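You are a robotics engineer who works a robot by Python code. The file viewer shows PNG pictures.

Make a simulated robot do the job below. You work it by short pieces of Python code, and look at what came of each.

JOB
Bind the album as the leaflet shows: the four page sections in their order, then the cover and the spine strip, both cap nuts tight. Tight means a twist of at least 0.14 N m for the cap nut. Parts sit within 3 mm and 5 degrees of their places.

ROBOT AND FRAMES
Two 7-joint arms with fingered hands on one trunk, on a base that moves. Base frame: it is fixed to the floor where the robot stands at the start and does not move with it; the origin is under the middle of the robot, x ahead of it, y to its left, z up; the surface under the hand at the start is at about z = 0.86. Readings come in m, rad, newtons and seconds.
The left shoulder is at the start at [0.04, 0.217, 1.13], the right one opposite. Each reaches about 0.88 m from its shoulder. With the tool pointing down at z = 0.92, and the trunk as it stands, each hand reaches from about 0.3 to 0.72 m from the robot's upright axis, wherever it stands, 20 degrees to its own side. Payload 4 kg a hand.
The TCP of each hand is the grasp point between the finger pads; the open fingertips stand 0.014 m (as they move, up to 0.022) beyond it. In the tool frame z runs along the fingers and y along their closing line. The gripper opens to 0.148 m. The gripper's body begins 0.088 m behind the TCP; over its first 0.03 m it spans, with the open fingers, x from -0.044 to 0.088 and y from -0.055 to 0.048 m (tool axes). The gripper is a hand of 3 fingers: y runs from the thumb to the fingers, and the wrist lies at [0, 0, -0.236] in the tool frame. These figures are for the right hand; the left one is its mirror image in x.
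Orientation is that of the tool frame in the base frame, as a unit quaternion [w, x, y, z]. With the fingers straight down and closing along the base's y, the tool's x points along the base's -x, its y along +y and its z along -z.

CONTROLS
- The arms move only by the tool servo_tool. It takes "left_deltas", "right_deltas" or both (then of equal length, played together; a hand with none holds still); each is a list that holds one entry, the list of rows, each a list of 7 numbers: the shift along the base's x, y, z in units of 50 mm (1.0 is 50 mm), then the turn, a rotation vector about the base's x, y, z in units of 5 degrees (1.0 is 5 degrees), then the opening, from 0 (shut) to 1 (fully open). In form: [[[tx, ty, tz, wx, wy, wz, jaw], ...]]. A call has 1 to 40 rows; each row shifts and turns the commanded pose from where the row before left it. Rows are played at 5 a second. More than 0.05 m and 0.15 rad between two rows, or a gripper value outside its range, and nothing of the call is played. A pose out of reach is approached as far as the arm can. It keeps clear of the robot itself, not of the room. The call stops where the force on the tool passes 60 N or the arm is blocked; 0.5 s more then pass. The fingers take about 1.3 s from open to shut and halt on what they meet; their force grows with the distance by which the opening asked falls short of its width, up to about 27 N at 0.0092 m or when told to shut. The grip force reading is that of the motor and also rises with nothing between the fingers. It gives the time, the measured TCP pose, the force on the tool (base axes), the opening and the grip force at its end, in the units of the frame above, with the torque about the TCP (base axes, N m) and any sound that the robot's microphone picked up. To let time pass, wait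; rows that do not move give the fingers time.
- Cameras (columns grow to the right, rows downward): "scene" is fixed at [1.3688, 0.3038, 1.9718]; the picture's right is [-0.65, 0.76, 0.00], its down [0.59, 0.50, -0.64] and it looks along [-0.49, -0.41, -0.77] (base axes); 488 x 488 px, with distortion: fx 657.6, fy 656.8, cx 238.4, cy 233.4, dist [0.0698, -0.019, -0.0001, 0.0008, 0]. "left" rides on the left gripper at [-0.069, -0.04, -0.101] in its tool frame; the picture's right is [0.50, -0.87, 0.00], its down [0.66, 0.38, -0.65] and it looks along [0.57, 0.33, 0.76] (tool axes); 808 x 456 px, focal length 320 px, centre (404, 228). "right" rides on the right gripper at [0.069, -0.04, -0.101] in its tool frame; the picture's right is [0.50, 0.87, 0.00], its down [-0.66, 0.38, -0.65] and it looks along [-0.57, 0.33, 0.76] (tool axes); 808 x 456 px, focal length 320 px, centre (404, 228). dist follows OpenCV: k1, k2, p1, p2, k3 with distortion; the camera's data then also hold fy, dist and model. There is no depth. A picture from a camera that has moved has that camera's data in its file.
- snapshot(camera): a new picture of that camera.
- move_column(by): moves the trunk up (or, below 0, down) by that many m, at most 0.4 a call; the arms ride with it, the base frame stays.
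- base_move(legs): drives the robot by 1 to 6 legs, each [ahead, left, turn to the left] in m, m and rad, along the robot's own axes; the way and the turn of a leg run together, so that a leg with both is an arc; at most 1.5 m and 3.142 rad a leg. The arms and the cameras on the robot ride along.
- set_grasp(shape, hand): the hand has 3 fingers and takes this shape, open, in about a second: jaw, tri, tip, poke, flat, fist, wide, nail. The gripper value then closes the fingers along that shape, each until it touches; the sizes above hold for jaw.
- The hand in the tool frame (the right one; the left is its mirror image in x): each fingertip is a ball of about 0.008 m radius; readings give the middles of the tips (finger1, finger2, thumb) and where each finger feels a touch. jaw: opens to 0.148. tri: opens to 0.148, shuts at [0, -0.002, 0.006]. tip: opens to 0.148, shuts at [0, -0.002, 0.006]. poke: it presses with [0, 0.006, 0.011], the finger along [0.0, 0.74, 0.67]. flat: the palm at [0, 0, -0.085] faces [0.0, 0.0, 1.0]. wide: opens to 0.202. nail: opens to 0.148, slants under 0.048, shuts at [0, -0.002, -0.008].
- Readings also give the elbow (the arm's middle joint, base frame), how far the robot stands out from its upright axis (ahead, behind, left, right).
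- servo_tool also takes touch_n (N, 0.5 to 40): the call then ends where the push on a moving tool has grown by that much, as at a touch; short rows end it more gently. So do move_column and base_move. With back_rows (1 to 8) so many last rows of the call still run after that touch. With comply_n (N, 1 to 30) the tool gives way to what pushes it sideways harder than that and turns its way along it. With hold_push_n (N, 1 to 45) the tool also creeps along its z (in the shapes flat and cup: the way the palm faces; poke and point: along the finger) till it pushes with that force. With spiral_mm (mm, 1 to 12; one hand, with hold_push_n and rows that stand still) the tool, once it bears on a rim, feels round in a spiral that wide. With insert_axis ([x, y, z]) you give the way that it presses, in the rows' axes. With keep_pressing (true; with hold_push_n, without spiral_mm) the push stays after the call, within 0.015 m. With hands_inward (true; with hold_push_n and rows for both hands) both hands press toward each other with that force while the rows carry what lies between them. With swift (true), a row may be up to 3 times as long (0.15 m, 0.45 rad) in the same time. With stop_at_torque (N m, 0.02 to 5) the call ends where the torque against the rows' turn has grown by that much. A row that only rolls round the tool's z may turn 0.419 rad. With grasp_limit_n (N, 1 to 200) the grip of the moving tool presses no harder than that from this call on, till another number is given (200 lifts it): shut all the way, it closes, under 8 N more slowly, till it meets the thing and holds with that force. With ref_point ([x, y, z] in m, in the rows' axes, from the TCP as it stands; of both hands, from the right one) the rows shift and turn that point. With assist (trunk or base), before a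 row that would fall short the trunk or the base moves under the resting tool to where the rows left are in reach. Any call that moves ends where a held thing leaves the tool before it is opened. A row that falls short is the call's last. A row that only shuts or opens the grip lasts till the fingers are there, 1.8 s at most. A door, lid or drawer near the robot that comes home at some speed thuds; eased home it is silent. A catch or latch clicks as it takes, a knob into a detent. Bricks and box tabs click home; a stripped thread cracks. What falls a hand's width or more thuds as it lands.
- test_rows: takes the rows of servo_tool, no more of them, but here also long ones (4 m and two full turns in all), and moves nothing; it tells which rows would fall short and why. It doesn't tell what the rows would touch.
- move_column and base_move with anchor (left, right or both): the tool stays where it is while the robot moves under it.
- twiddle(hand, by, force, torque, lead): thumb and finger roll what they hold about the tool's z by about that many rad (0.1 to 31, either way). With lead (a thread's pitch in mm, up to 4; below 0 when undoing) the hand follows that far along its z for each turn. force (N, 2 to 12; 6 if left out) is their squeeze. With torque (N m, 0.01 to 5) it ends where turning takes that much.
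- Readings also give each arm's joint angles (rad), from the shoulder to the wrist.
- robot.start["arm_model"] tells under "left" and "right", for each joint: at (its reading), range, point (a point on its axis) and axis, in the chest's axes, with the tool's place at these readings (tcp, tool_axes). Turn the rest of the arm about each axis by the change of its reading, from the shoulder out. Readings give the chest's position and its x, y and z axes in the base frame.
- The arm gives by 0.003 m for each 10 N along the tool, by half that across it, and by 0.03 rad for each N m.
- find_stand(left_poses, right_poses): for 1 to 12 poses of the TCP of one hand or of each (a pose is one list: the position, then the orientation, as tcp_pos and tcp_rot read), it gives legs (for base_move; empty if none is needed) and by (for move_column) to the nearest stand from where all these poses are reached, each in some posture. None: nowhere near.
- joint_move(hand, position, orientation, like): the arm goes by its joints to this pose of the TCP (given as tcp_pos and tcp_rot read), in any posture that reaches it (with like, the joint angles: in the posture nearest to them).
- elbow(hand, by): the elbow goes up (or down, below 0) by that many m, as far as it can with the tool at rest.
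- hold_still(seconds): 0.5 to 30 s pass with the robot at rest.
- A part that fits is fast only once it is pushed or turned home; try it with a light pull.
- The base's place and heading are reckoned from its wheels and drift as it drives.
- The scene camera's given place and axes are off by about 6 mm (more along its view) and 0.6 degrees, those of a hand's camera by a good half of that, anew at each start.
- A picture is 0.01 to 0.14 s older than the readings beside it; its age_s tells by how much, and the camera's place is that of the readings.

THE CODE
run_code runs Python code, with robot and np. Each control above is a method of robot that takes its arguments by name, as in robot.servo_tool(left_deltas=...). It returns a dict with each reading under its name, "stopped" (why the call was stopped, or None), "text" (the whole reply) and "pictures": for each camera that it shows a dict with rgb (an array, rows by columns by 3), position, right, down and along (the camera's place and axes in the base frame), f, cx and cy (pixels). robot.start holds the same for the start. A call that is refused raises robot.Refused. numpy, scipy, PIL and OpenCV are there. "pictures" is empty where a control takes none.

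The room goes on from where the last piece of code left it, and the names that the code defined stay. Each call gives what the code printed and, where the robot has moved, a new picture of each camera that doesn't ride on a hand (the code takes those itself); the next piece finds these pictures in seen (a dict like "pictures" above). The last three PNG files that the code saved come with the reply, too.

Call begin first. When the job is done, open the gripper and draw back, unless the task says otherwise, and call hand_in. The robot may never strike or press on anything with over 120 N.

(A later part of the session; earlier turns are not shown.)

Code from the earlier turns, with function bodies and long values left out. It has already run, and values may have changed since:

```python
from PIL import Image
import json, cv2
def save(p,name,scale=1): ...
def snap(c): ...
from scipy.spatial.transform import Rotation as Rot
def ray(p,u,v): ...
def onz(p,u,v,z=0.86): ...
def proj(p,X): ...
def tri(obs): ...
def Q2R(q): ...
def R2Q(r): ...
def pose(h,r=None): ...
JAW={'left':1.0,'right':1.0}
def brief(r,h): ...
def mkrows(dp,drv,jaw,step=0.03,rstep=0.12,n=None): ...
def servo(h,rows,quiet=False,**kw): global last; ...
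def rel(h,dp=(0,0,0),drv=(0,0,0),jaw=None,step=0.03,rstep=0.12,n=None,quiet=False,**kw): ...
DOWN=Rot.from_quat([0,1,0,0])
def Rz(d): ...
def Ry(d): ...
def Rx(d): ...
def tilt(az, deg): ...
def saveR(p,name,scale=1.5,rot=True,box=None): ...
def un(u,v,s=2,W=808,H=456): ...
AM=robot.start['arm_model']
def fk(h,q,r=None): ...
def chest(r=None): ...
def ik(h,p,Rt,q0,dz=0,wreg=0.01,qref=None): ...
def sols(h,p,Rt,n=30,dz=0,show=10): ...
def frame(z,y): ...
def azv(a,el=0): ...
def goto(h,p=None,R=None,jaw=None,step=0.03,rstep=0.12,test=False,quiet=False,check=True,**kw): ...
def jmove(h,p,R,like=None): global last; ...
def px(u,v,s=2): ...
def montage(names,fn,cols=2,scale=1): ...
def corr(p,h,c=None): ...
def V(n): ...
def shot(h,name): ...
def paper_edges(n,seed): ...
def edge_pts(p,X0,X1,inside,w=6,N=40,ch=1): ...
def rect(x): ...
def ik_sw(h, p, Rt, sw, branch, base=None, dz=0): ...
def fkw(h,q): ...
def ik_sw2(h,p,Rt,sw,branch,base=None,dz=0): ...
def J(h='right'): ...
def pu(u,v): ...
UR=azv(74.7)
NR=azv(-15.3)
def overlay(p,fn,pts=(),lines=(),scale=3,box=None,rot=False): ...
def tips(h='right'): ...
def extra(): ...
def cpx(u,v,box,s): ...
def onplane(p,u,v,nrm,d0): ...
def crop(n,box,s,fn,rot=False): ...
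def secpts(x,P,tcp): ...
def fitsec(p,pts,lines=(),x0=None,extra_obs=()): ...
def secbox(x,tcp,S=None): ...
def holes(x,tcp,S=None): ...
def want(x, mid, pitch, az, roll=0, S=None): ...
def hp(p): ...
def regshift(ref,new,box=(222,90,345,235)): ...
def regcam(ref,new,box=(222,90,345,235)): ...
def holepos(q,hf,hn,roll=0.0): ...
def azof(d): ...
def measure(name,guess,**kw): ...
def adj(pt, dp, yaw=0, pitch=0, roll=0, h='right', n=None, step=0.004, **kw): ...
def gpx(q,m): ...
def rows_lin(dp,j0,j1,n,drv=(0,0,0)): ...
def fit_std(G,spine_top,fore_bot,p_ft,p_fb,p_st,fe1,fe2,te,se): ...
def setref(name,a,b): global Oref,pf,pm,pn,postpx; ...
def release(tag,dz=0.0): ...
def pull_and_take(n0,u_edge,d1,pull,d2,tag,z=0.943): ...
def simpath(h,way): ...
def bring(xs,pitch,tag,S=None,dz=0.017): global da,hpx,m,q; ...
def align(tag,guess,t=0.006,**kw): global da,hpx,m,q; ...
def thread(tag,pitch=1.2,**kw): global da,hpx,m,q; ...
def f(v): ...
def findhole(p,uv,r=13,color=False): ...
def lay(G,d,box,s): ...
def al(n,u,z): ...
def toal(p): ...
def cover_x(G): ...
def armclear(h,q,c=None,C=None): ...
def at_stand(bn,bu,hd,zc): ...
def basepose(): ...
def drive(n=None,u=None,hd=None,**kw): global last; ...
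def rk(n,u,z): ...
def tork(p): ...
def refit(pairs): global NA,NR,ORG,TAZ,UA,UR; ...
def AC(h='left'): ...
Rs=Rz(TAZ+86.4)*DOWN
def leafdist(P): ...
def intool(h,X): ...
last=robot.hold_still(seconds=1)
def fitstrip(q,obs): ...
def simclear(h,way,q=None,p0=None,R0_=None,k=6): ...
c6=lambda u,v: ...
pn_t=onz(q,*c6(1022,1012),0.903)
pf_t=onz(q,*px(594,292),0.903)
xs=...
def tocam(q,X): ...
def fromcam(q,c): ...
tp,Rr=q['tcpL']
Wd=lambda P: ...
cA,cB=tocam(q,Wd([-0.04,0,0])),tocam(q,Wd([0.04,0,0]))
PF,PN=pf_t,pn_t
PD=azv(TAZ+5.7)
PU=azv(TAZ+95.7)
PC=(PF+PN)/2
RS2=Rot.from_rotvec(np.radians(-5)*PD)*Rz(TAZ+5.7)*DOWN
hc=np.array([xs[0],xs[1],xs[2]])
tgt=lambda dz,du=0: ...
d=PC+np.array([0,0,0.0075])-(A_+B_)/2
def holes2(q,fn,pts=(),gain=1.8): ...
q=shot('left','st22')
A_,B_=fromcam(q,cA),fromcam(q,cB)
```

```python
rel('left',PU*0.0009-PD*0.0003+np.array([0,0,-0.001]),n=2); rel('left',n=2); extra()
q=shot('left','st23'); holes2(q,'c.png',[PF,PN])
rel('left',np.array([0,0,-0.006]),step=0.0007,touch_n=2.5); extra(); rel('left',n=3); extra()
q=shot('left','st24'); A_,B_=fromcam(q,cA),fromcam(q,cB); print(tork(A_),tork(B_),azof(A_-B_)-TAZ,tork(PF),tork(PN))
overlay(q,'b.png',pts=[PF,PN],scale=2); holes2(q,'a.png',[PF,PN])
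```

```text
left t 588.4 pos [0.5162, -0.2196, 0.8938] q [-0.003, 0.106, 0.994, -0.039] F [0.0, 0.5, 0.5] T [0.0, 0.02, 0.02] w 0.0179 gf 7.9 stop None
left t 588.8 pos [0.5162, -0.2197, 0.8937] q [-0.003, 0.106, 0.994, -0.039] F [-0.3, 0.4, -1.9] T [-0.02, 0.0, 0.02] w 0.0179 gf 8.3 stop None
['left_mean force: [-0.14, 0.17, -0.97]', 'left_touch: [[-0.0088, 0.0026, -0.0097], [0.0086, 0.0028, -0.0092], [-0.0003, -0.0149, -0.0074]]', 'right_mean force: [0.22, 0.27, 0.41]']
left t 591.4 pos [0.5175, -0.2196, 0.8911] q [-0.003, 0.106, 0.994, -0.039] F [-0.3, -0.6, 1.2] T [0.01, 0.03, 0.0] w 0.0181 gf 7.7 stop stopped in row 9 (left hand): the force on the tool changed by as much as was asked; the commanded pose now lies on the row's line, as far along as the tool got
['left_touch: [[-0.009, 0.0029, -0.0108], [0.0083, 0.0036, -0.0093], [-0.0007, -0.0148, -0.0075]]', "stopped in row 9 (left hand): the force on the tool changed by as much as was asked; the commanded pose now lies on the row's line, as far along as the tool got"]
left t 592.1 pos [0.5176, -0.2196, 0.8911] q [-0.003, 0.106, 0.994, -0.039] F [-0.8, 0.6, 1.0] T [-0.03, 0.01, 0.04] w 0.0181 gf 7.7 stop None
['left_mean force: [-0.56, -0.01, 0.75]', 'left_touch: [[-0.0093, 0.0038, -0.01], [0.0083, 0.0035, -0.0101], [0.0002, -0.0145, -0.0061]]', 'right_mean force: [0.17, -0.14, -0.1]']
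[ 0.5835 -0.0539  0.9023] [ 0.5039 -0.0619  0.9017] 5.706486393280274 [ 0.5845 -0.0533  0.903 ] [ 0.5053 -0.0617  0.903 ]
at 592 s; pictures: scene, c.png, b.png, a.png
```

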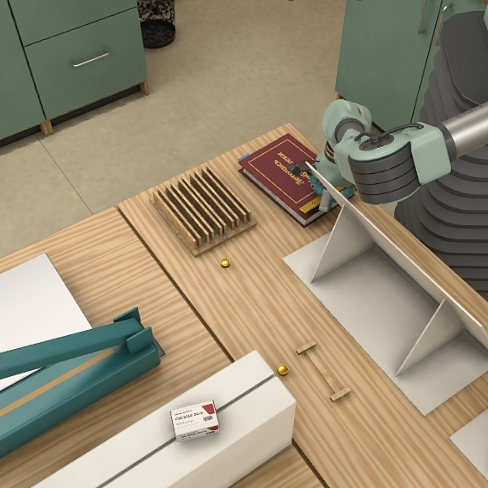

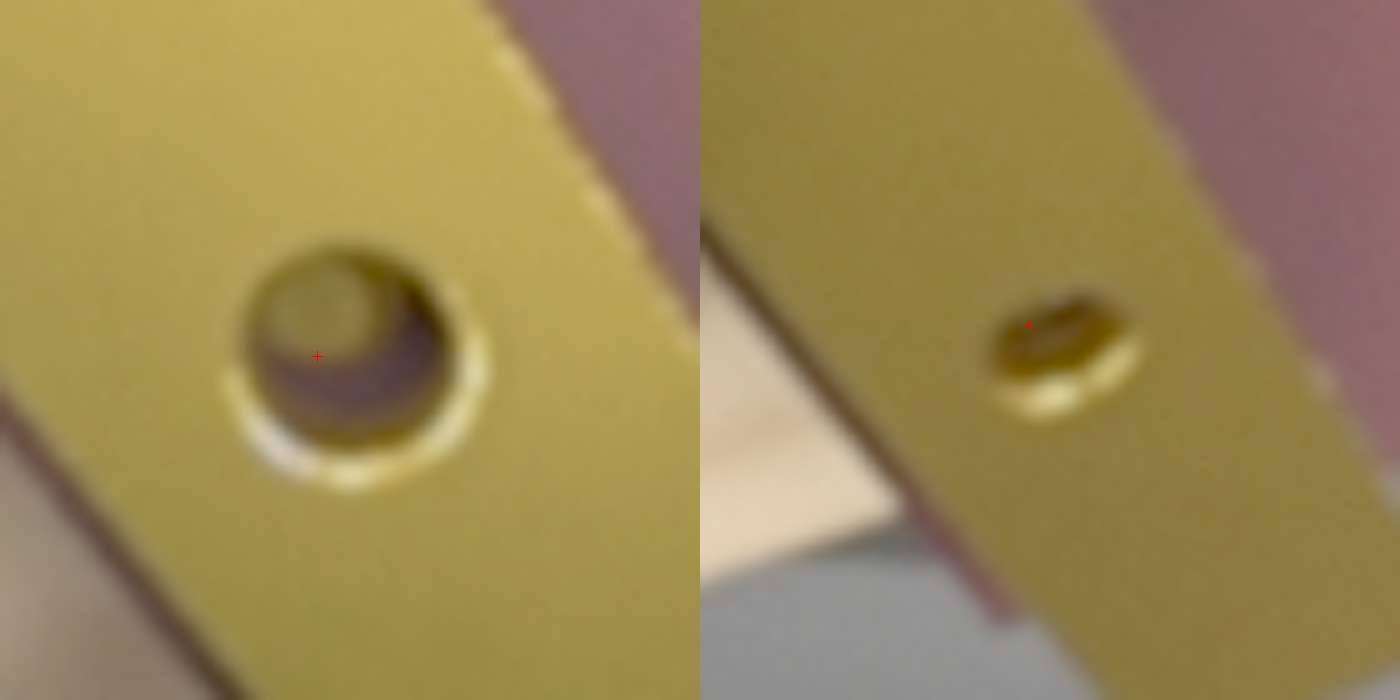

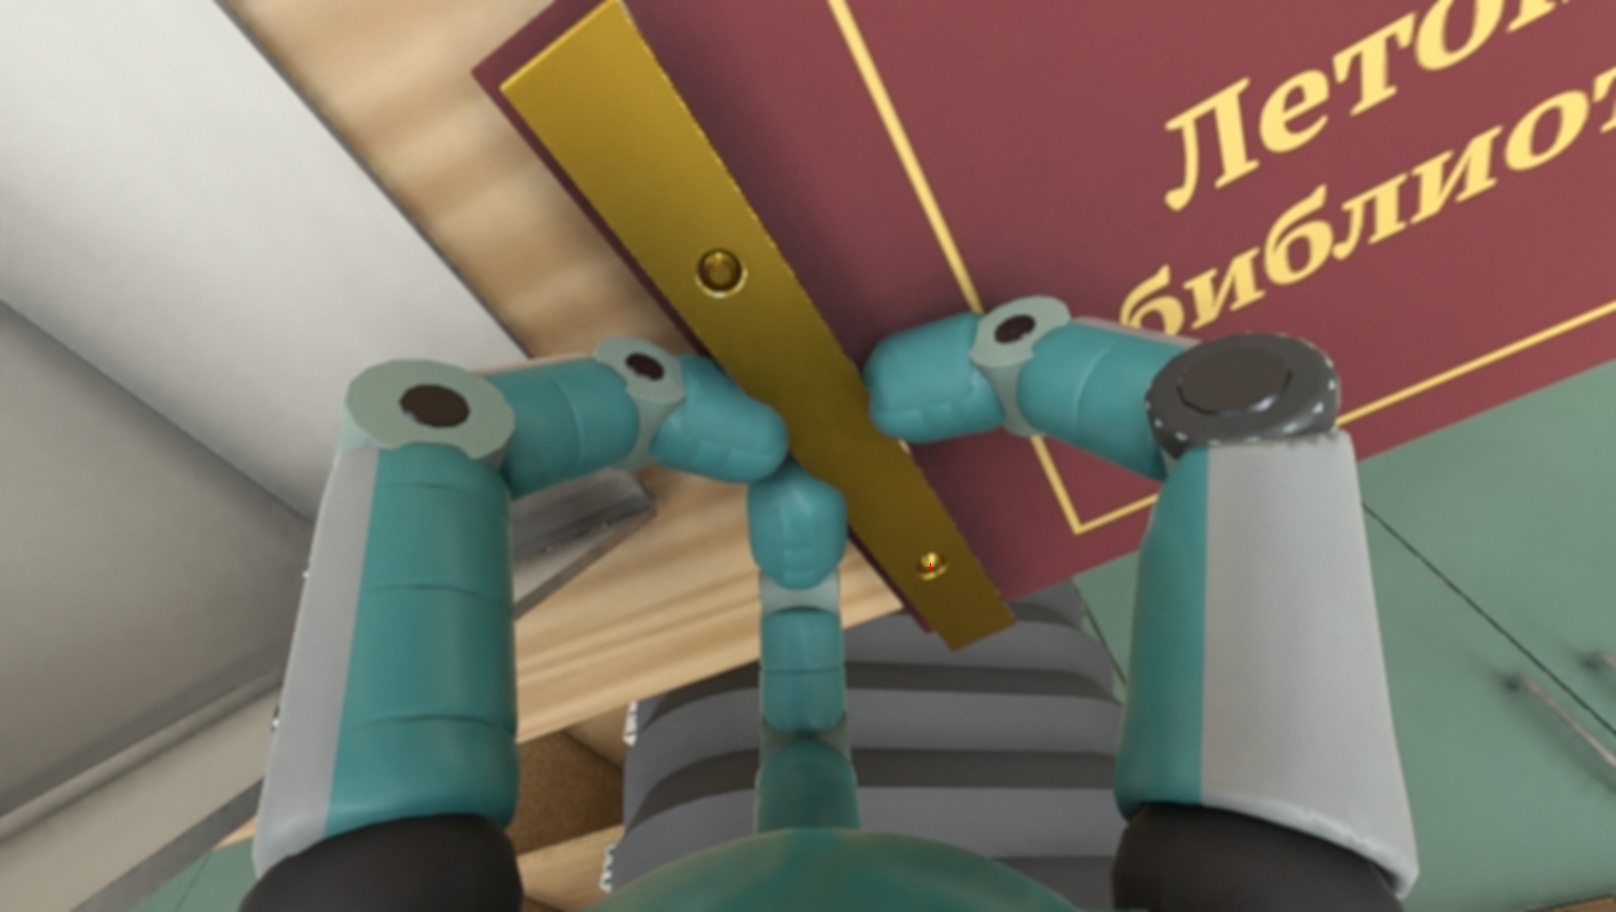

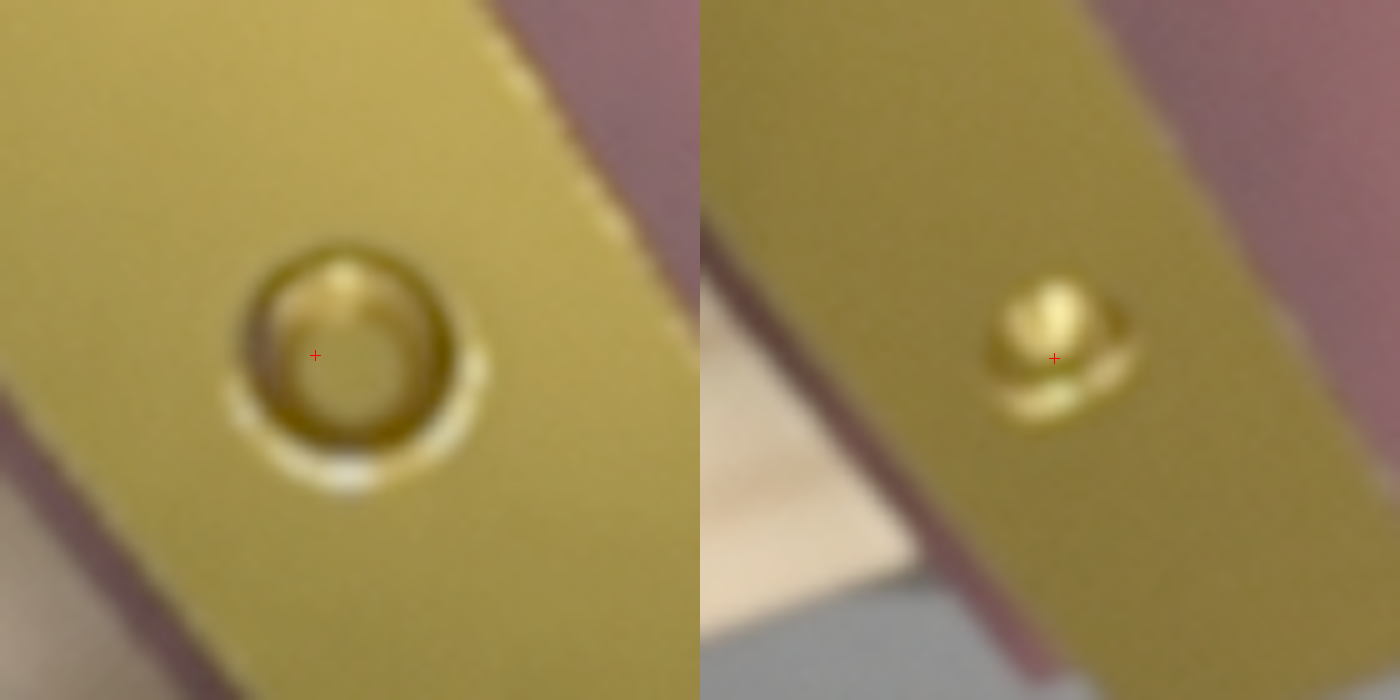

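```python
r=servo('left',rows_lin((0,0,0),0.1,0.25,10)+[[0,0,0,0,0,0,0.25]]*2); extra(); print(last['left_fingertips'])
q=shot('left','st25'); overlay(q,'a.png',scale=2)
rel('left',(0,0,0.025),step=0.005,touch_n=4); extra()
rel('left',-PU*0.035+np.array([0,0,0.005]),step=0.01)
q=shot('left','st26'); overlay(q,'b.png',scale=2)
```

```text
left t 594.9 pos [0.5173, -0.2191, 0.893] q [-0.003, 0.106, 0.993, -0.041] F [-0.2, -2.7, 5.1] T [0.04, -0.02, 0.02] w 0.0386 gf 0.0 stop None
['left_mean force: [-0.04, -0.48, 2.46]', 'left_touch: [[-0.0208, 0.0104, 0.0002], [0.0206, 0.011, -0.0002], -]', 'right_mean force: [-0.08, 0.01, 0.0]']
[[-0.025, 0.014, -0.0085], [0.0253, 0.0141, -0.0083], [0.0001, -0.0273, -0.007]]
left t 596.4 pos [0.5164, -0.2197, 0.917] q [-0.003, 0.105, 0.994, -0.04] F [0.5, 0.5, -0.6] T [-0.01, -0.02, 0.01] w 0.0368 gf 0.1 stop None
[]
left t 597.6 pos [0.5077, -0.2544, 0.9208] q [-0.003, 0.106, 0.994, -0.039] F [-0.3, 0.5, -0.5] T [0.03, 0.03, -0.02] w 0.0368 gf 0.1 stop None
at 598 s; pictures: scene, a.png, b.png
```

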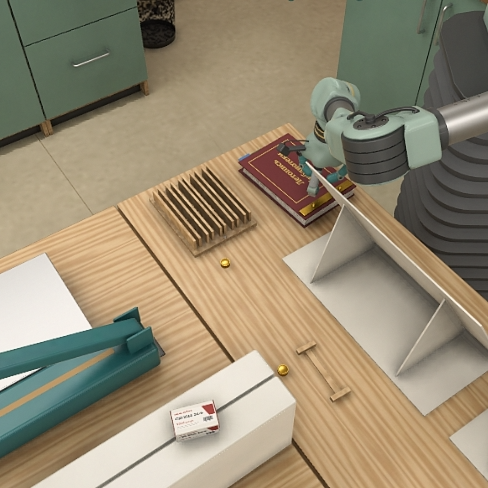

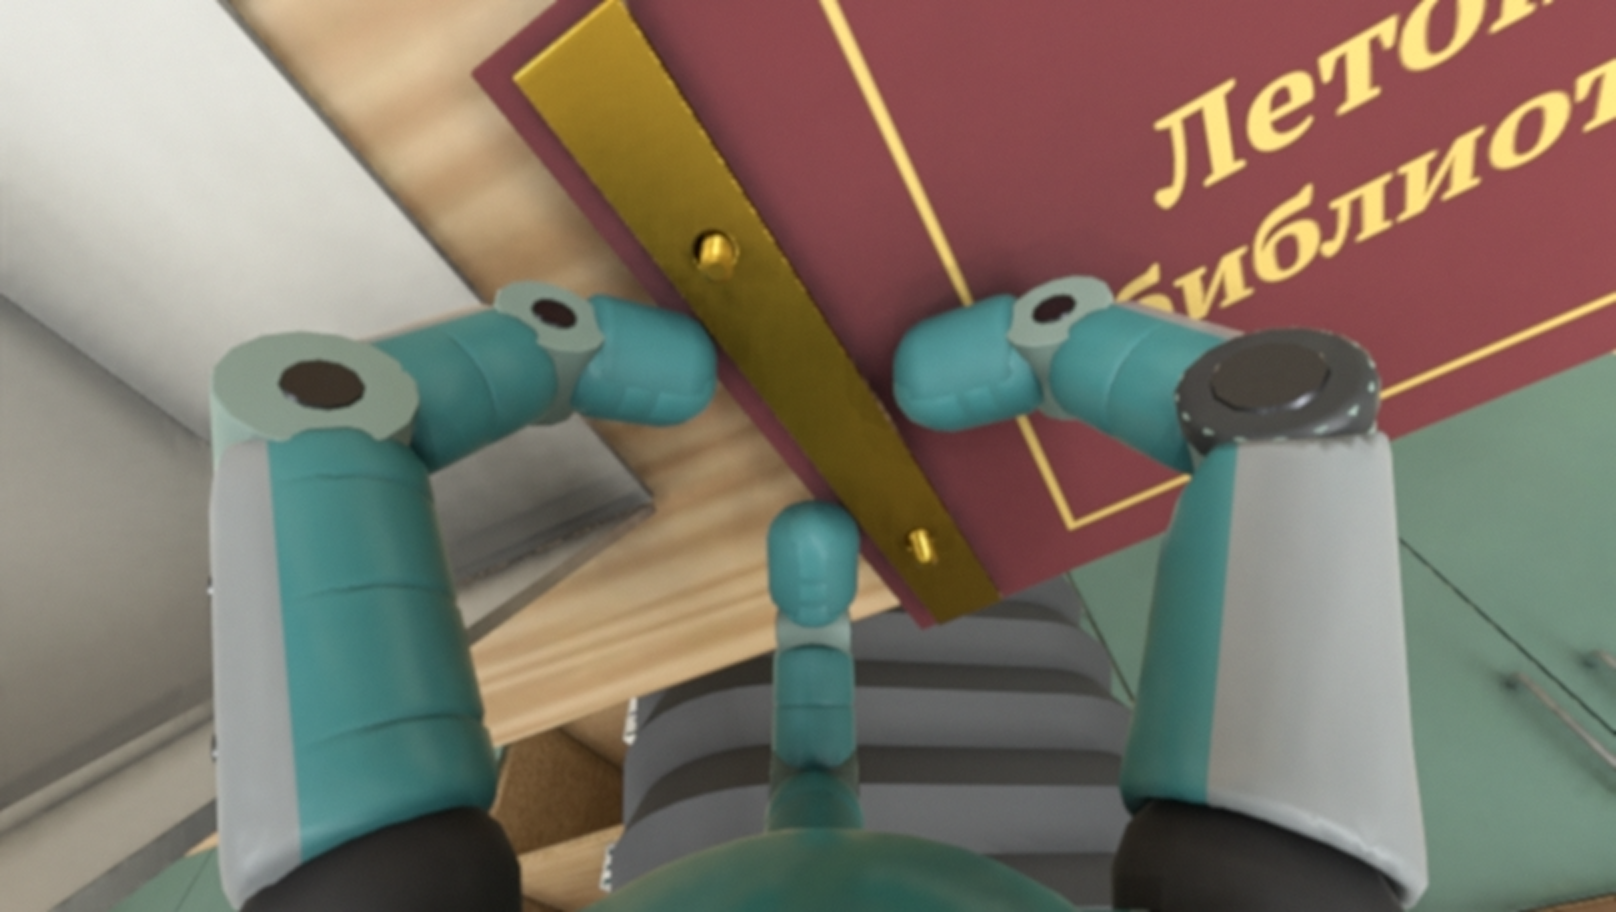

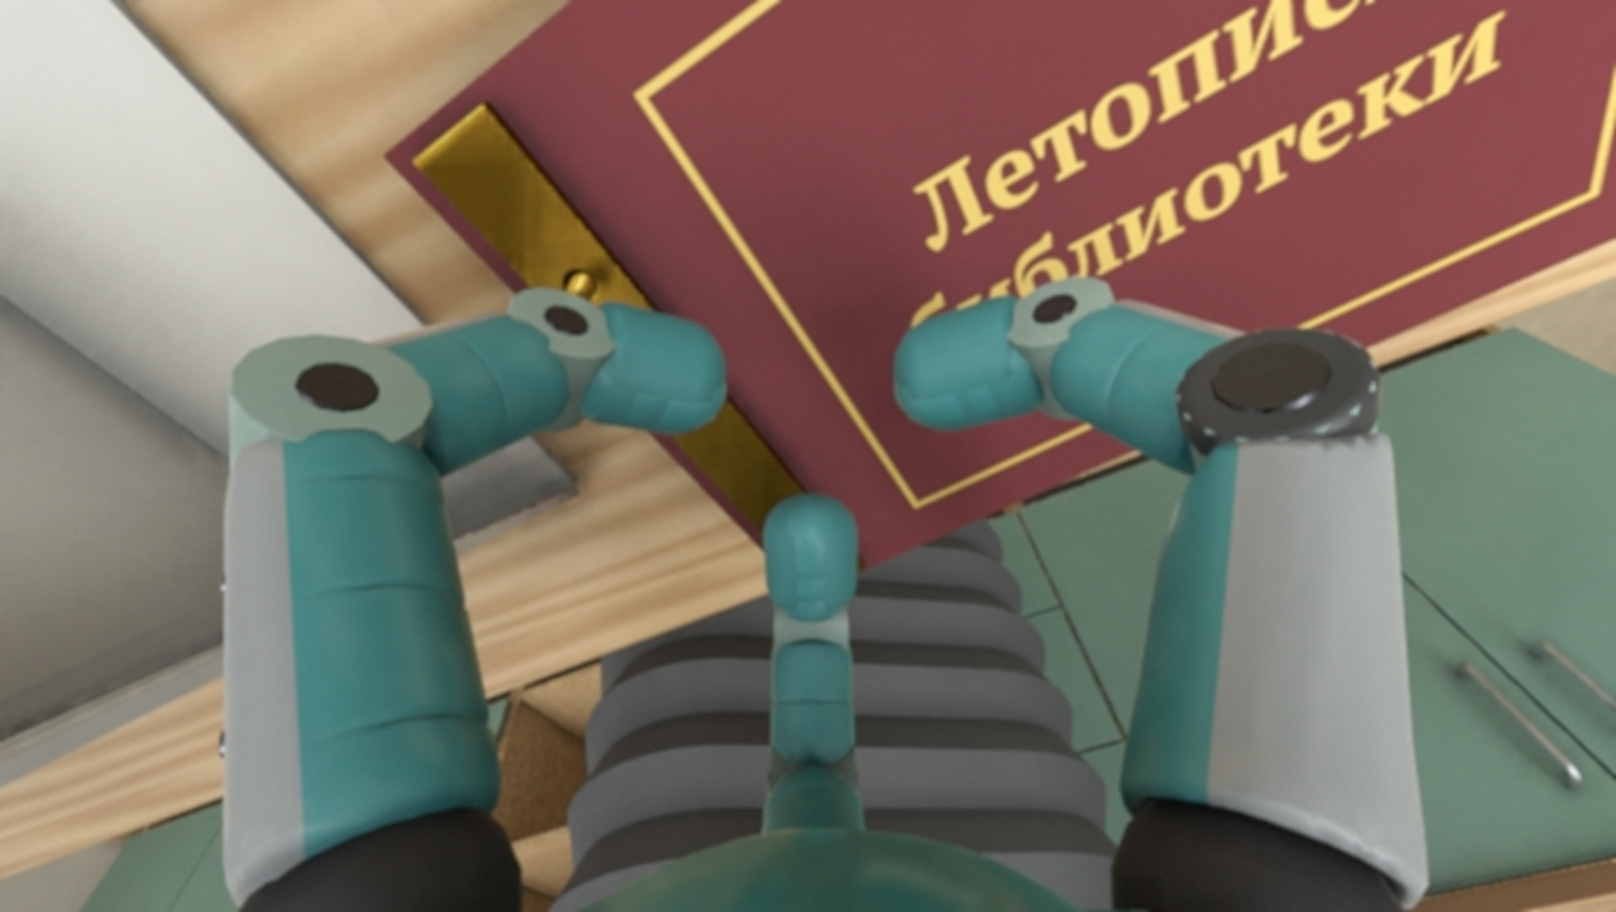

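```python
RN=Rz(TAZ+5.7)*DOWN
print('far'); simclear('left',[(PF+[0,0,0.004],RN)])
print('near'); simclear('left',[(PN+[0,0,0.004],RN)])
print('right far'); o=sols('right',PF+[0,0,0.004],RN,n=20,show=5)
goto('left',rk(0.56,-0.12,0.965),RN,step=0.02); 
last=robot.set_grasp(shape='tip',hand='left'); JAW['left']=1.0; print(last['left_fingertips'])
rel('left',jaw=0.3,n=1,grasp_limit_n=200); print(last['left_fingertips'])
goto('left',rk(0.76,-0.11,0.965),RN,step=0.025); AC()
goto('left',rk(0.812,-0.048,0.935),RN,step=0.02); AC()
q=shot('left','n1a'); overlay(q,'b.png',scale=2)
```

```text
far
[ 1.5   0.48 -2.01  1.89 -2.19  1.31  0.26] err 0.000 elbow [0.6614 0.1703 1.2698] clear [0.145 0.098 0.07 ]
[ 1.5   0.51 -2.03  1.85 -2.15  1.31  0.17] err 0.000 elbow [0.6637 0.1819 1.2708] clear [0.146 0.082 0.053]
near
[ 1.48  0.43 -2.01  1.97 -2.26  1.35  0.39] err 0.000 elbow [0.6564 0.1514 1.2643] clear [0.14  0.114 0.078]
[ 1.47  0.41 -2.03  2.02 -2.28  1.39  0.44] err 0.000 elbow [0.6538 0.1445 1.2588] clear [0.135 0.115 0.07 ]
right far
[ 1.07 -0.15 -1.4   1.26  1.69 -2.   -0.27] elbow [ 0.29 -0.32  1.14] margin 0.25
[ 1.49 -0.22 -2.06  1.26 -1.86  1.3   1.98] elbow [ 0.33 -0.34  1.27] margin 0.18
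[ 1.7  -0.38 -2.42  1.26 -1.31  0.92  1.98] elbow [ 0.36 -0.3   1.33] margin 0.03
[ 0.66 -0.38 -0.71  1.26  2.26  2.62  0.64] elbow [ 0.29 -0.21  1.06] margin 0.02
left t 598.6 pos [0.5122, -0.2858, 0.9648] q [-0.001, 0.107, 0.994, -0.001] F [0.4, 0.6, 0.8] T [0.0, 0.01, -0.03] w 0.0368 gf 0.0 stop None
[[-0.0694, 0.0404, 0.0061], [0.0688, 0.0398, 0.0071], [-0.0004, -0.0814, 0.0058]]
left t 602.1 pos [0.5129, -0.2857, 0.9656] q [-0.001, 0.107, 0.994, -0.002] F [-0.8, 0.4, 0.2] T [0.01, 0.01, -0.02] w 0.0452 gf 0.0 stop None
[[-0.0242, 0.0152, 0.0049], [0.0248, 0.015, 0.0052], [0.0004, -0.0299, 0.0058]]
left t 604.3 pos [0.7056, -0.3412, 0.9656] q [-0.002, 0.107, 0.994, -0.002] F [0.0, 0.8, -0.4] T [0.01, 0.02, -0.03] w 0.046 gf 0.1 stop None
clear [0.169 0.124 0.139] tcp [ 0.7615 -0.1109  0.9656] [1.566, 0.394, -1.963, 1.089, -1.794, 1.436, -0.609] elbow [0.6524 0.1368 1.2934]
left t 605.8 pos [0.7727, -0.2966, 0.9334] q [0.0, 0.106, 0.994, 0.001] F [0.1, -0.6, 0.4] T [0.0, 0.02, 0.01] w 0.046 gf 0.0 stop None
clear [0.147 0.117 0.146] tcp [ 0.8115 -0.0477  0.9334] [1.504, 0.489, -1.972, 0.993, -1.775, 1.391, -0.775] elbow [0.6615 0.1713 1.273 ]
at 606 s; pictures: scene, b.png
```

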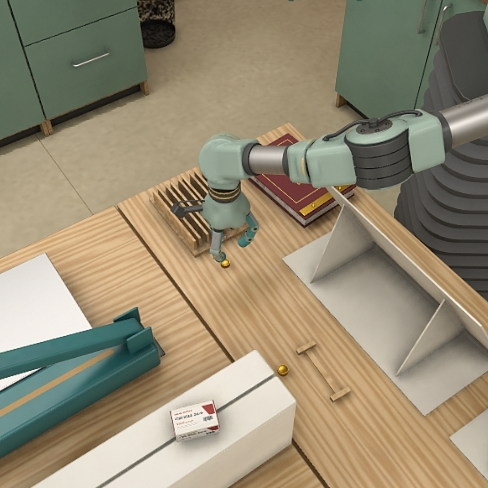

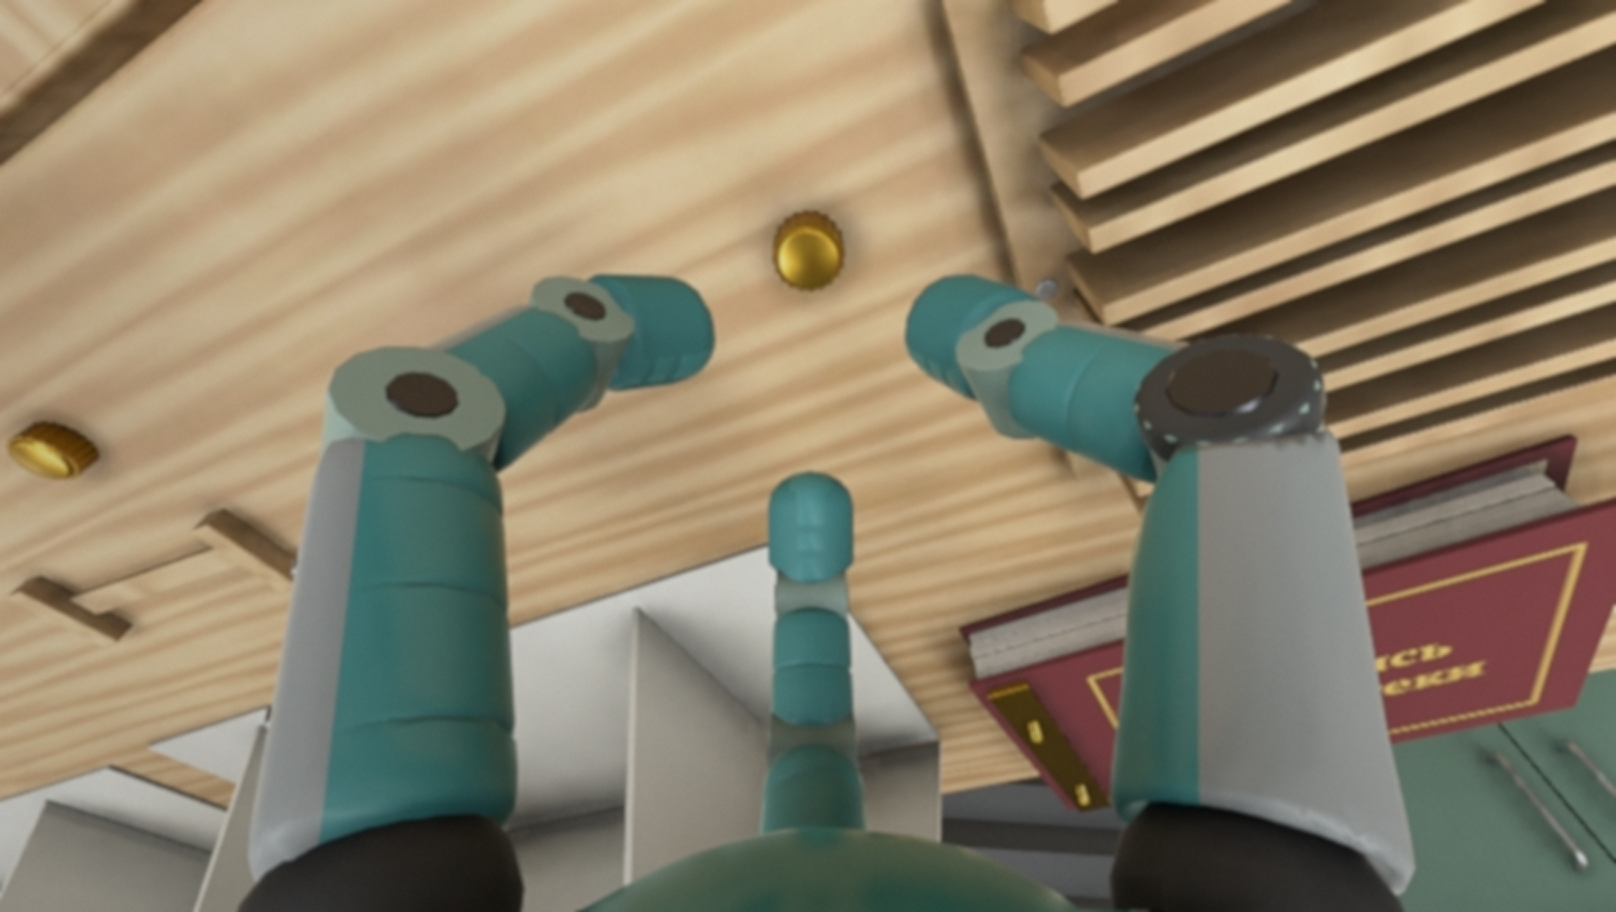

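```python
n1=onz(q,*px(808,256),0.870); print(tork(n1))
RP=Rz(TAZ+60)*DOWN
goto('left',np.r_[n1[:2],0.925],RP,jaw=0.26,rstep=0.14)
goto('left',np.r_[n1[:2],0.893],RP,step=0.008); AC()
q=shot('left','n1b'); overlay(q,'b.png',pts=[n1],scale=2); overlay(q,'a.png',pts=[n1],scale=8,box=(330,110,480,230))
```

```text
[ 0.8177 -0.0485  0.87  ]
left t 608.5 pos [0.7753, -0.2996, 0.9255] q [0.0, -0.355, 0.935, 0.002] F [-1.2, 0.5, -0.4] T [-0.03, -0.02, 0.01] w 0.0375 gf 0.0 stop None
left t 609.8 pos [0.7799, -0.2972, 0.8915] q [0.001, -0.36, 0.933, 0.0] F [-0.3, 0.2, -0.5] T [0.01, 0.03, -0.03] w 0.0375 gf 0.2 stop None
clear [0.114 0.086 0.153] tcp [ 0.8186 -0.0461  0.8915] [1.4, 0.443, -1.909, 0.845, -1.798, 1.365, 0.101] elbow [0.6535 0.1579 1.2394]
at 610 s; pictures: scene, b.png, a.png
```

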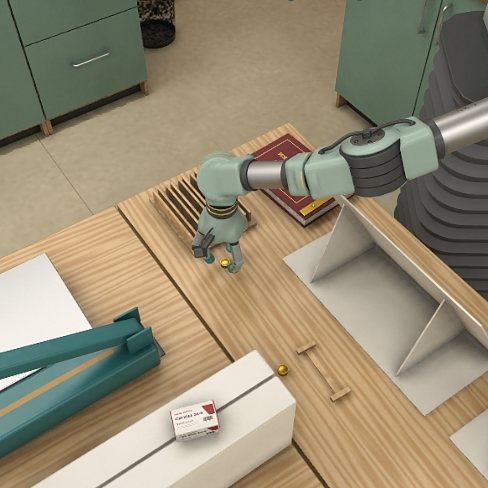

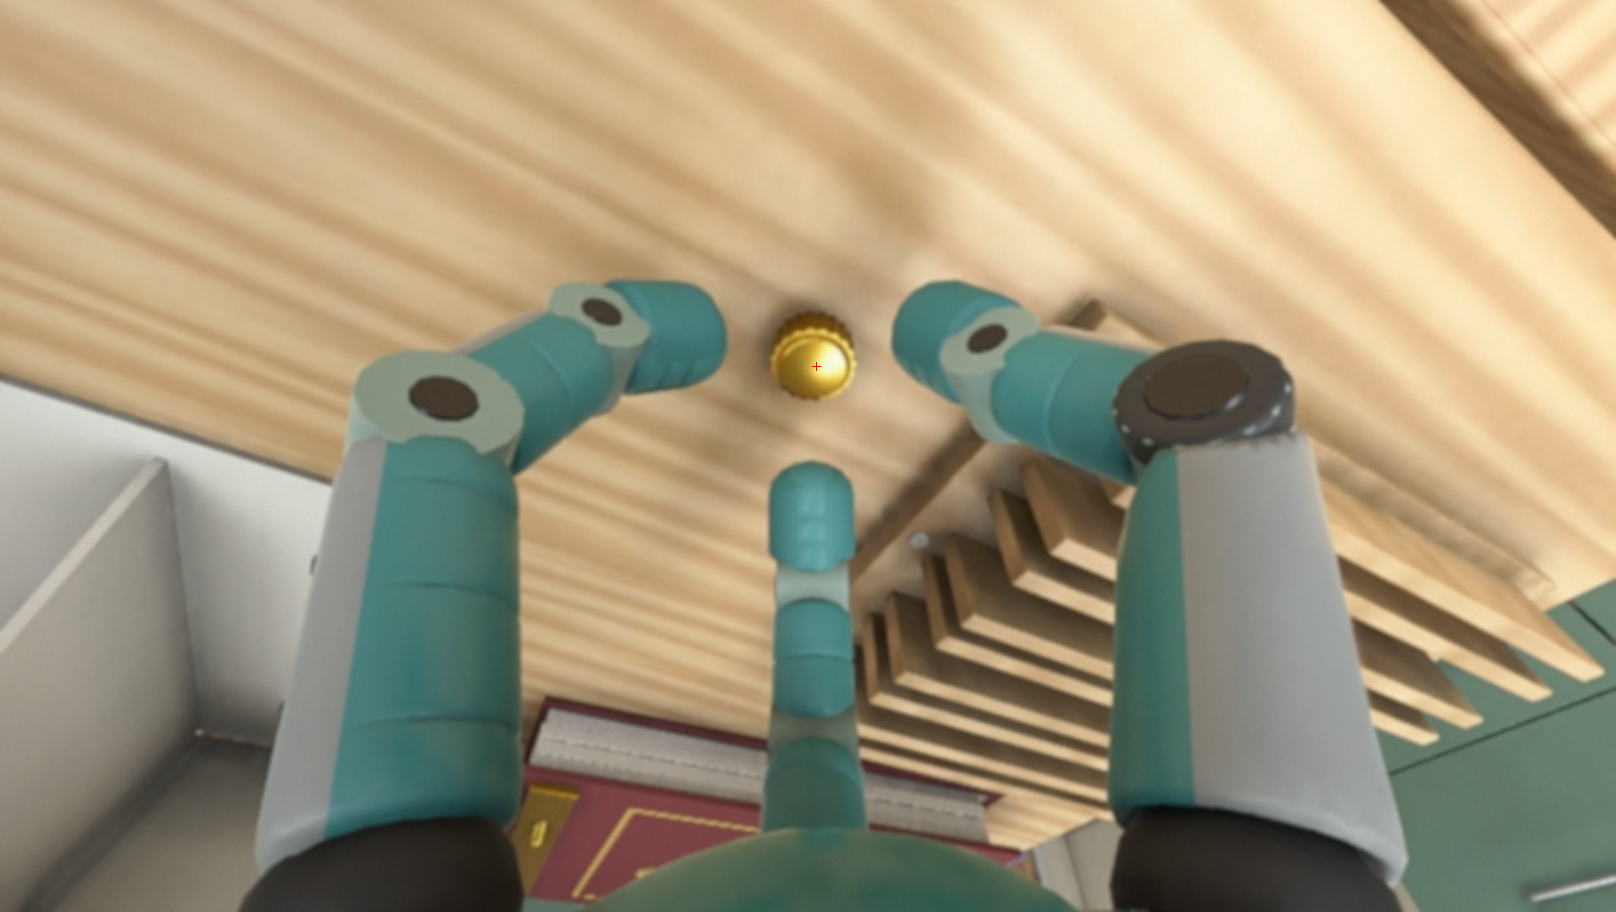

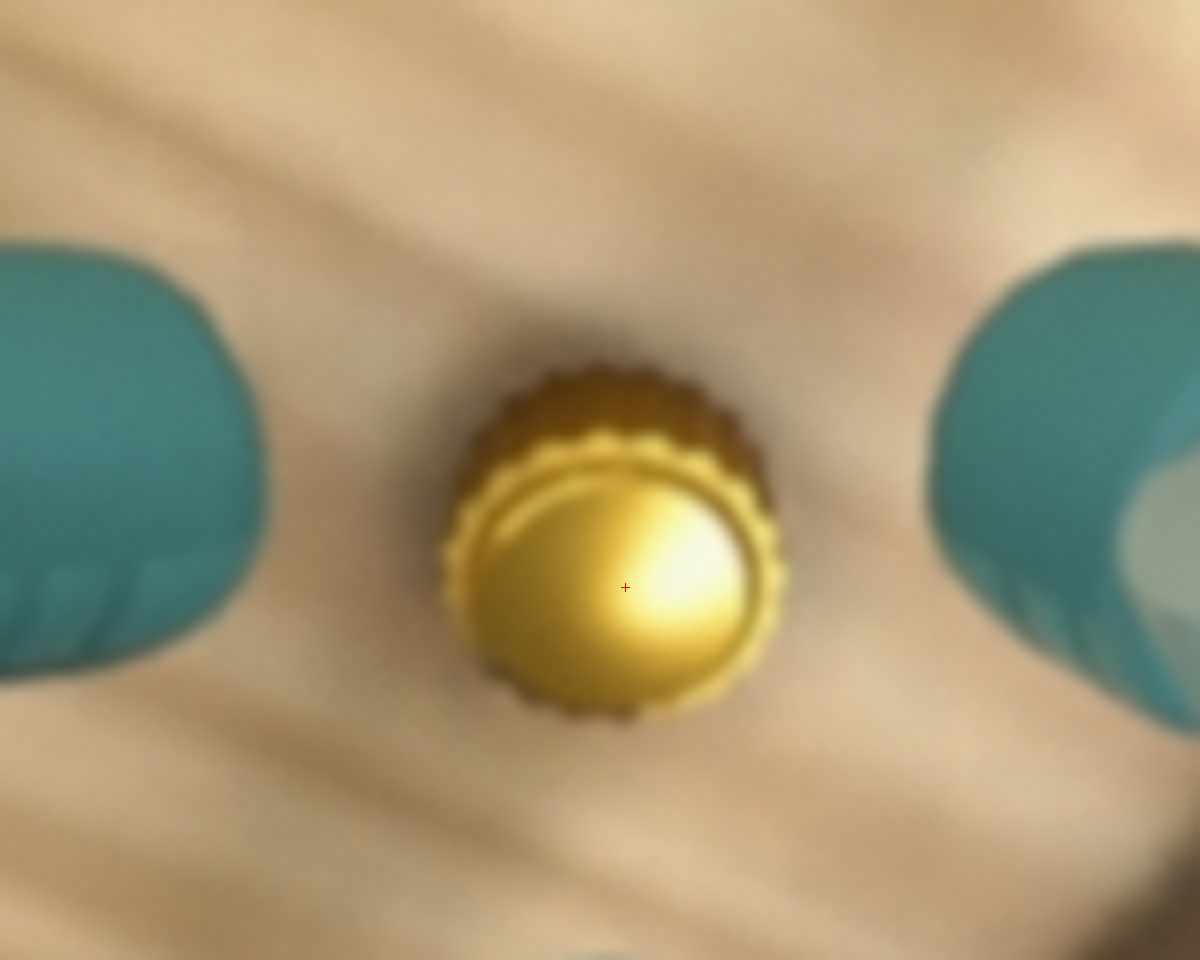

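```python
c8=lambda u,v:cpx(u,v,(330,110,480,230),8)
t=tri([(V('n1a'),*px(808,255)),(V('n1b'),*c8(614,577))]); print(t,tork(t[0]))
n1=onz(q,*c8(614,577),0.868); print(tork(n1))
goto('left',np.r_[n1[:2],0.94],RP,step=0.012)
last=robot.set_grasp(shape='nail',hand='left'); JAW['left']=1.0
rel('left',jaw=0.22,n=1); print(last['left_fingertips'])
last=robot.elbow(hand='left',by=0.04); AC()
goto('left',np.r_[n1[:2],0.88],RP,step=0.012); AC()
q=shot('left','n1c'); overlay(q,'b.png',pts=[n1],scale=2)
```

```text
(array([ 0.7778, -0.2988,  0.8681]), [0.0001, 0.0001]) [ 0.8171 -0.0482  0.8681]
[ 0.8169 -0.0482  0.868 ]
left t 611.1 pos [0.776, -0.2997, 0.9417] q [0.001, -0.356, 0.935, 0.0] F [-0.3, 0.2, -0.2] T [0.02, 0.02, 0.02] w 0.0375 gf 0.0 stop None
left t 614.7 pos [0.7772, -0.3012, 0.9419] q [0.001, -0.356, 0.935, 0.0] F [0.1, 0.1, 0.0] T [-0.02, -0.01, -0.01] w 0.0323 gf 0.0 stop None
[[-0.0217, 0.0121, -0.0075], [0.0213, 0.012, -0.0083], [-0.0001, -0.0252, -0.0075]]
clear [0.186 0.135 0.152] tcp [ 0.8172 -0.0512  0.9416] [1.62, 0.4, -2.325, 0.946, -1.382, 1.201, 0.136] elbow [0.6578 0.1423 1.3143]
left t 617.7 pos [0.78, -0.2955, 0.8783] q [0.0, -0.36, 0.933, 0.001] F [-0.1, -0.9, -0.1] T [-0.01, 0.02, 0.02] w 0.0328 gf 0.0 stop None
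clear [0.127 0.086 0.151] tcp [ 0.8181 -0.0444  0.8783] [1.466, 0.387, -2.213, 0.819, -1.468, 1.194, 0.106] elbow [0.6521 0.1392 1.2502]
at 618 s; pictures: scene, b.png
```

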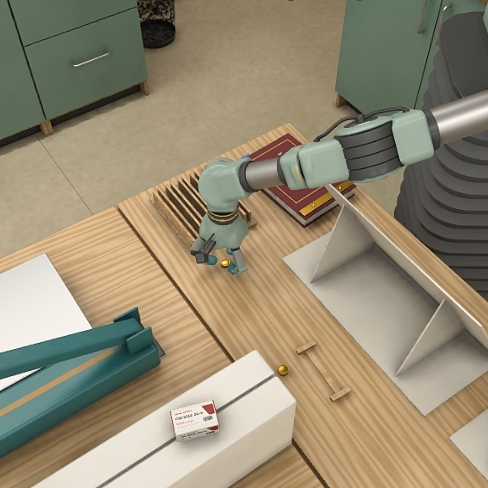

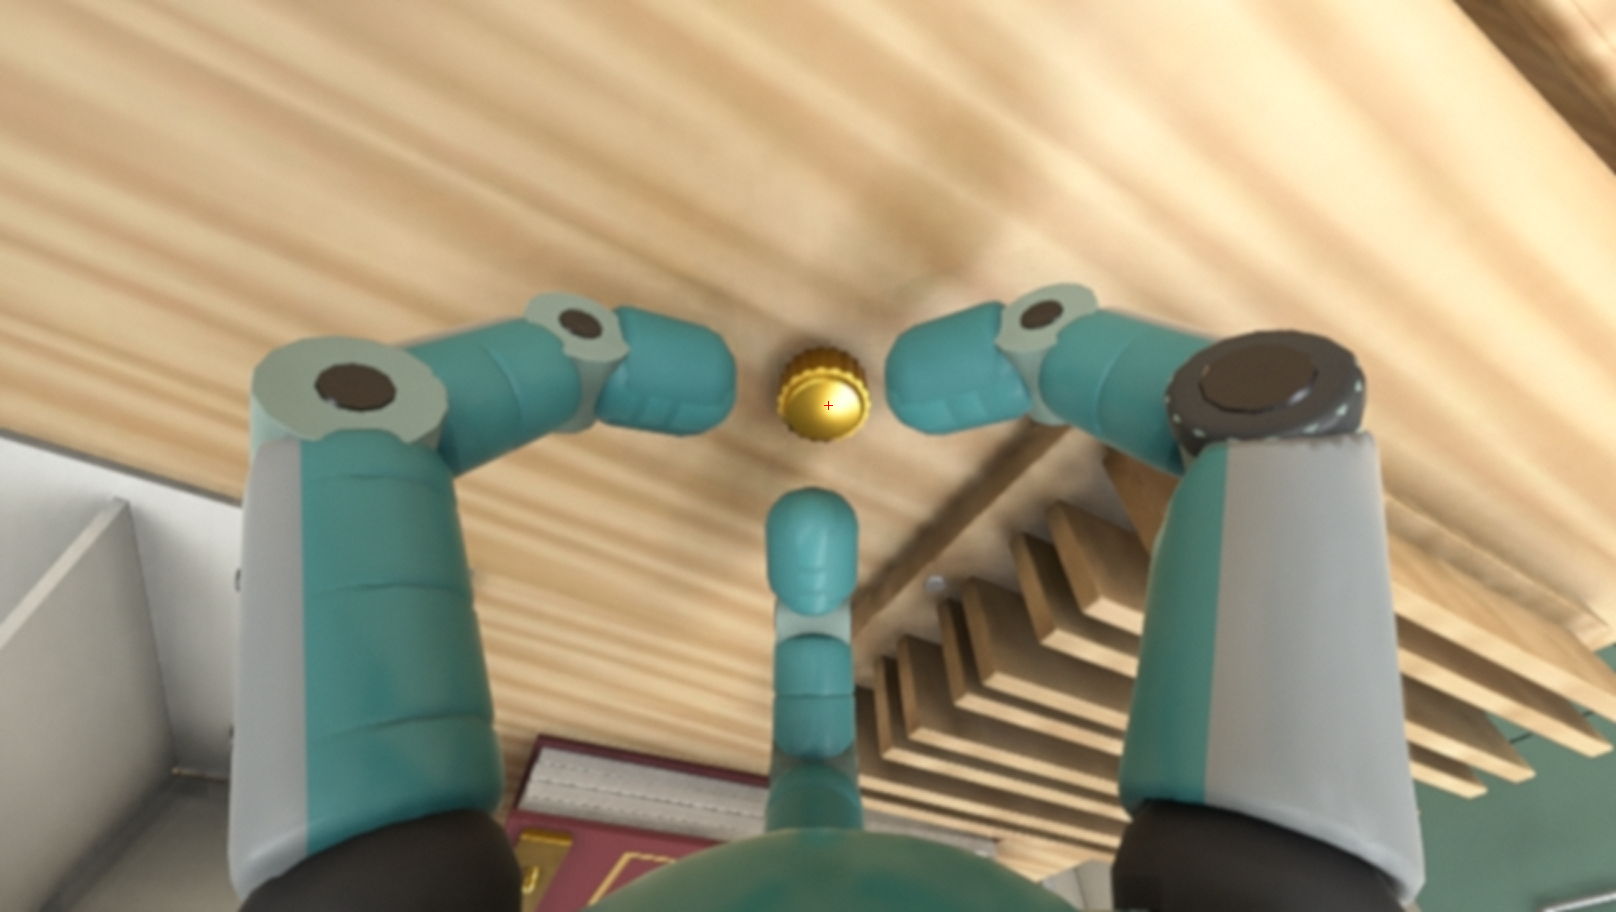

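```python
print(last['chest position'],last['trunk travel left (down, up)'],AM['left']['range'])
b,hd=basepose(); cz=last['chest position'][2]
for du in (0,-0.08,-0.16):
  for dn in (0,0.03):
    base=np.r_[(b+UR*du+NR*dn)[:2],hd]
    out=[]
    for P,Rr in ((np.r_[n1[:2],0.86],RP),(PF+[0,0,-0.008],RN),(PN+[0,0,-0.008],RN)):
        r_=ik_sw2('left',P,Rr,120,1,base=base,dz=cz-1.13)
        out.append(None if r_ is None else (armclear('left',r_[0],np.r_[base[:2],cz],Rz(hd).as_matrix())[:2].tolist(),np.round(r_[0],1).tolist()))
    print(du,dn,out)
```

```text
[0.1846, 0.0347, 1.3055] [-0.477, 0.028] [[-1.15192, 2.96706], [-0.40143, 2.56563], [-2.56563, 2.56563], [0.03491, 2.51327], [-2.86234, 2.86234], [-2.86234, 2.86234], [-3.00197, 3.00197]]
0 0 [([0.1, 0.06], [1.4, 0.3, -2.1, 0.6, -1.5, 1.3, 0.0]), ([0.174, 0.082], [1.6, 0.4, -2.2, 1.8, -2.0, 1.1, 0.3]), ([0.176, 0.131], [1.6, 0.3, -2.3, 2.0, -2.1, 1.1, 0.6])]
0 0.03 [([0.113, 0.085], [1.4, 0.4, -2.1, 0.9, -1.6, 1.2, 0.2]), ([0.175, 0.077], [1.6, 0.4, -2.2, 1.9, -2.1, 1.1, 0.4]), ([0.174, 0.123], [1.6, 0.3, -2.3, 2.0, -2.2, 1.1, 0.7])]
-0.08 0 [([0.117, 0.079], [1.4, 0.6, -2.1, 1.0, -1.6, 1.2, 0.1]), ([0.174, 0.08], [1.6, 0.6, -2.3, 2.0, -2.2, 1.1, 0.3]), ([0.168, 0.122], [1.6, 0.5, -2.3, 2.2, -2.4, 1.2, 0.7])]
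-0.08 0.03 [([0.13, 0.098], [1.4, 0.6, -2.1, 1.2, -1.7, 1.1, 0.3]), ([0.172, 0.075], [1.6, 0.6, -2.3, 2.1, -2.3, 1.1, 0.4]), ([0.164, 0.112], [1.6, 0.4, -2.3, 2.3, -2.4, 1.2, 0.8])]
-0.16 0 [([0.127, 0.084], [1.4, 0.8, -2.1, 1.2, -1.7, 1.1, 0.1]), ([0.169, 0.081], [1.6, 0.9, -2.3, 2.2, -2.3, 1.2, 0.2]), ([0.153, 0.115], [1.5, 0.7, -2.3, 2.4, -2.6, 1.3, 0.6])]
-0.16 0.03 [([0.137, 0.099], [1.5, 0.8, -2.1, 1.3, -1.8, 1.1, 0.3]), ([0.165, 0.074], [1.6, 0.9, -2.3, 2.3, -2.4, 1.2, 0.4]), ([0.145, 0.101], [1.5, 0.7, -2.4, 2.4, -2.7, 1.3, 0.7])]
at 618 s; pictures: none, as the robot has not moved
```

```python
n2=rk(0.860,0.220,0.868); print(tork(b),hd-TAZ)
def best(P,Rr,base,cz):
    bst=None
    for sw in (110,130,145):
        r_=ik_sw2('left',P,Rr,sw,1,base=base,dz=cz-1.13)
        if r_ is None: continue
        lo,hi=np.array(AM['left']['range']).T
        if np.min(np.minimum(r_[0]-lo,hi-r_[0]))<0.1: continue
        c_=armclear('left',r_[0],np.r_[base[:2],cz],Rz(base[2]).as_matrix())[:2].min()
        if bst is None or c_>bst[0]: bst=(float(c_),sw,round(float(r_[0][3]),1))
    return bst
for du,dn,dh in ((0,0,0),(-0.1,0,0),(-0.1,0.01,0),(-0.1,0,-15),(0,0,-15),(-0.1,0,-30),(0,0,-30)):
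    base=np.r_[(b+UR*du+NR*dn)[:2],hd+dh]
    print(du,dn,dh,[best(P,Rr,base,1.333) for P,Rr in ((np.r_[n1[:2],0.86],RP),(np.r_[n2[:2],0.86],Rs),(PF+[0,0,-0.008],RN),(PN+[0,0,-0.008],RN))])
```

```text
[0.147  0.0888 0.    ] -35.27062064968763
0 0 0 [None, (0.097, 130, 0.9), (0.088, 130, 1.8), (0.144, 130, 1.9)]
-0.1 0 0 [(0.089, 130, 1.0), (0.101, 145, 0.9), (0.085, 130, 2.0), (0.11, 110, 2.2)]
-0.1 0.01 0 [(0.095, 130, 1.0), (0.095, 130, 0.9), (0.075, 110, 2.0), (0.106, 110, 2.2)]
-0.1 0 -15 [(0.111, 130, 1.3), (0.117, 145, 1.1), (0.07, 110, 2.2), (0.089, 110, 2.4)]
0 0 -15 [(0.103, 130, 1.0), (0.115, 130, 1.2), (0.082, 130, 2.0), (0.103, 110, 2.1)]
-0.1 0 -30 [(0.119, 130, 1.5), None, (0.067, 110, 2.3), None]
0 0 -30 [(0.105, 110, 1.3), (0.088, 110, 1.3), (0.064, 110, 2.2), (0.088, 110, 2.3)]
at 618 s; pictures: none, as the robot has not moved
```

```python
goto('left',np.r_[n1[:2],0.93],RP,step=0.015)
drive(0.147,-0.011,anchor='left'); AC()
last=robot.move_column(by=0.025,anchor='left'); AC(); print(last['chest position'],last['stopped'])
q=shot('left','n1d'); overlay(q,'b.png',pts=[n1,PF,PN],scale=2)
```

```text
left t 619.0 pos [0.7744, -0.3003, 0.931] q [0.0, -0.36, 0.933, 0.0] F [0.9, 0.0, 0.5] T [-0.03, 0.07, -0.01] w 0.0328 gf 0.1 stop None
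base n,u [ 0.1474 -0.0095] hd -52.9 None
clear [0.181 0.133 0.151] tcp [ 0.8177 -0.0469  0.9317] [1.676, 0.703, -2.239, 1.271, -1.62, 1.206, 0.223] elbow [0.6689 0.1519 1.3055]
clear [0.188 0.134 0.151] tcp [ 0.8178 -0.0474  0.9312] [1.614, 0.688, -2.227, 1.23, -1.62, 1.166, 0.223] elbow [0.669  0.1522 1.3134]
[0.1559, -0.0596, 1.3192] None
at 623 s; pictures: scene, b.png
```

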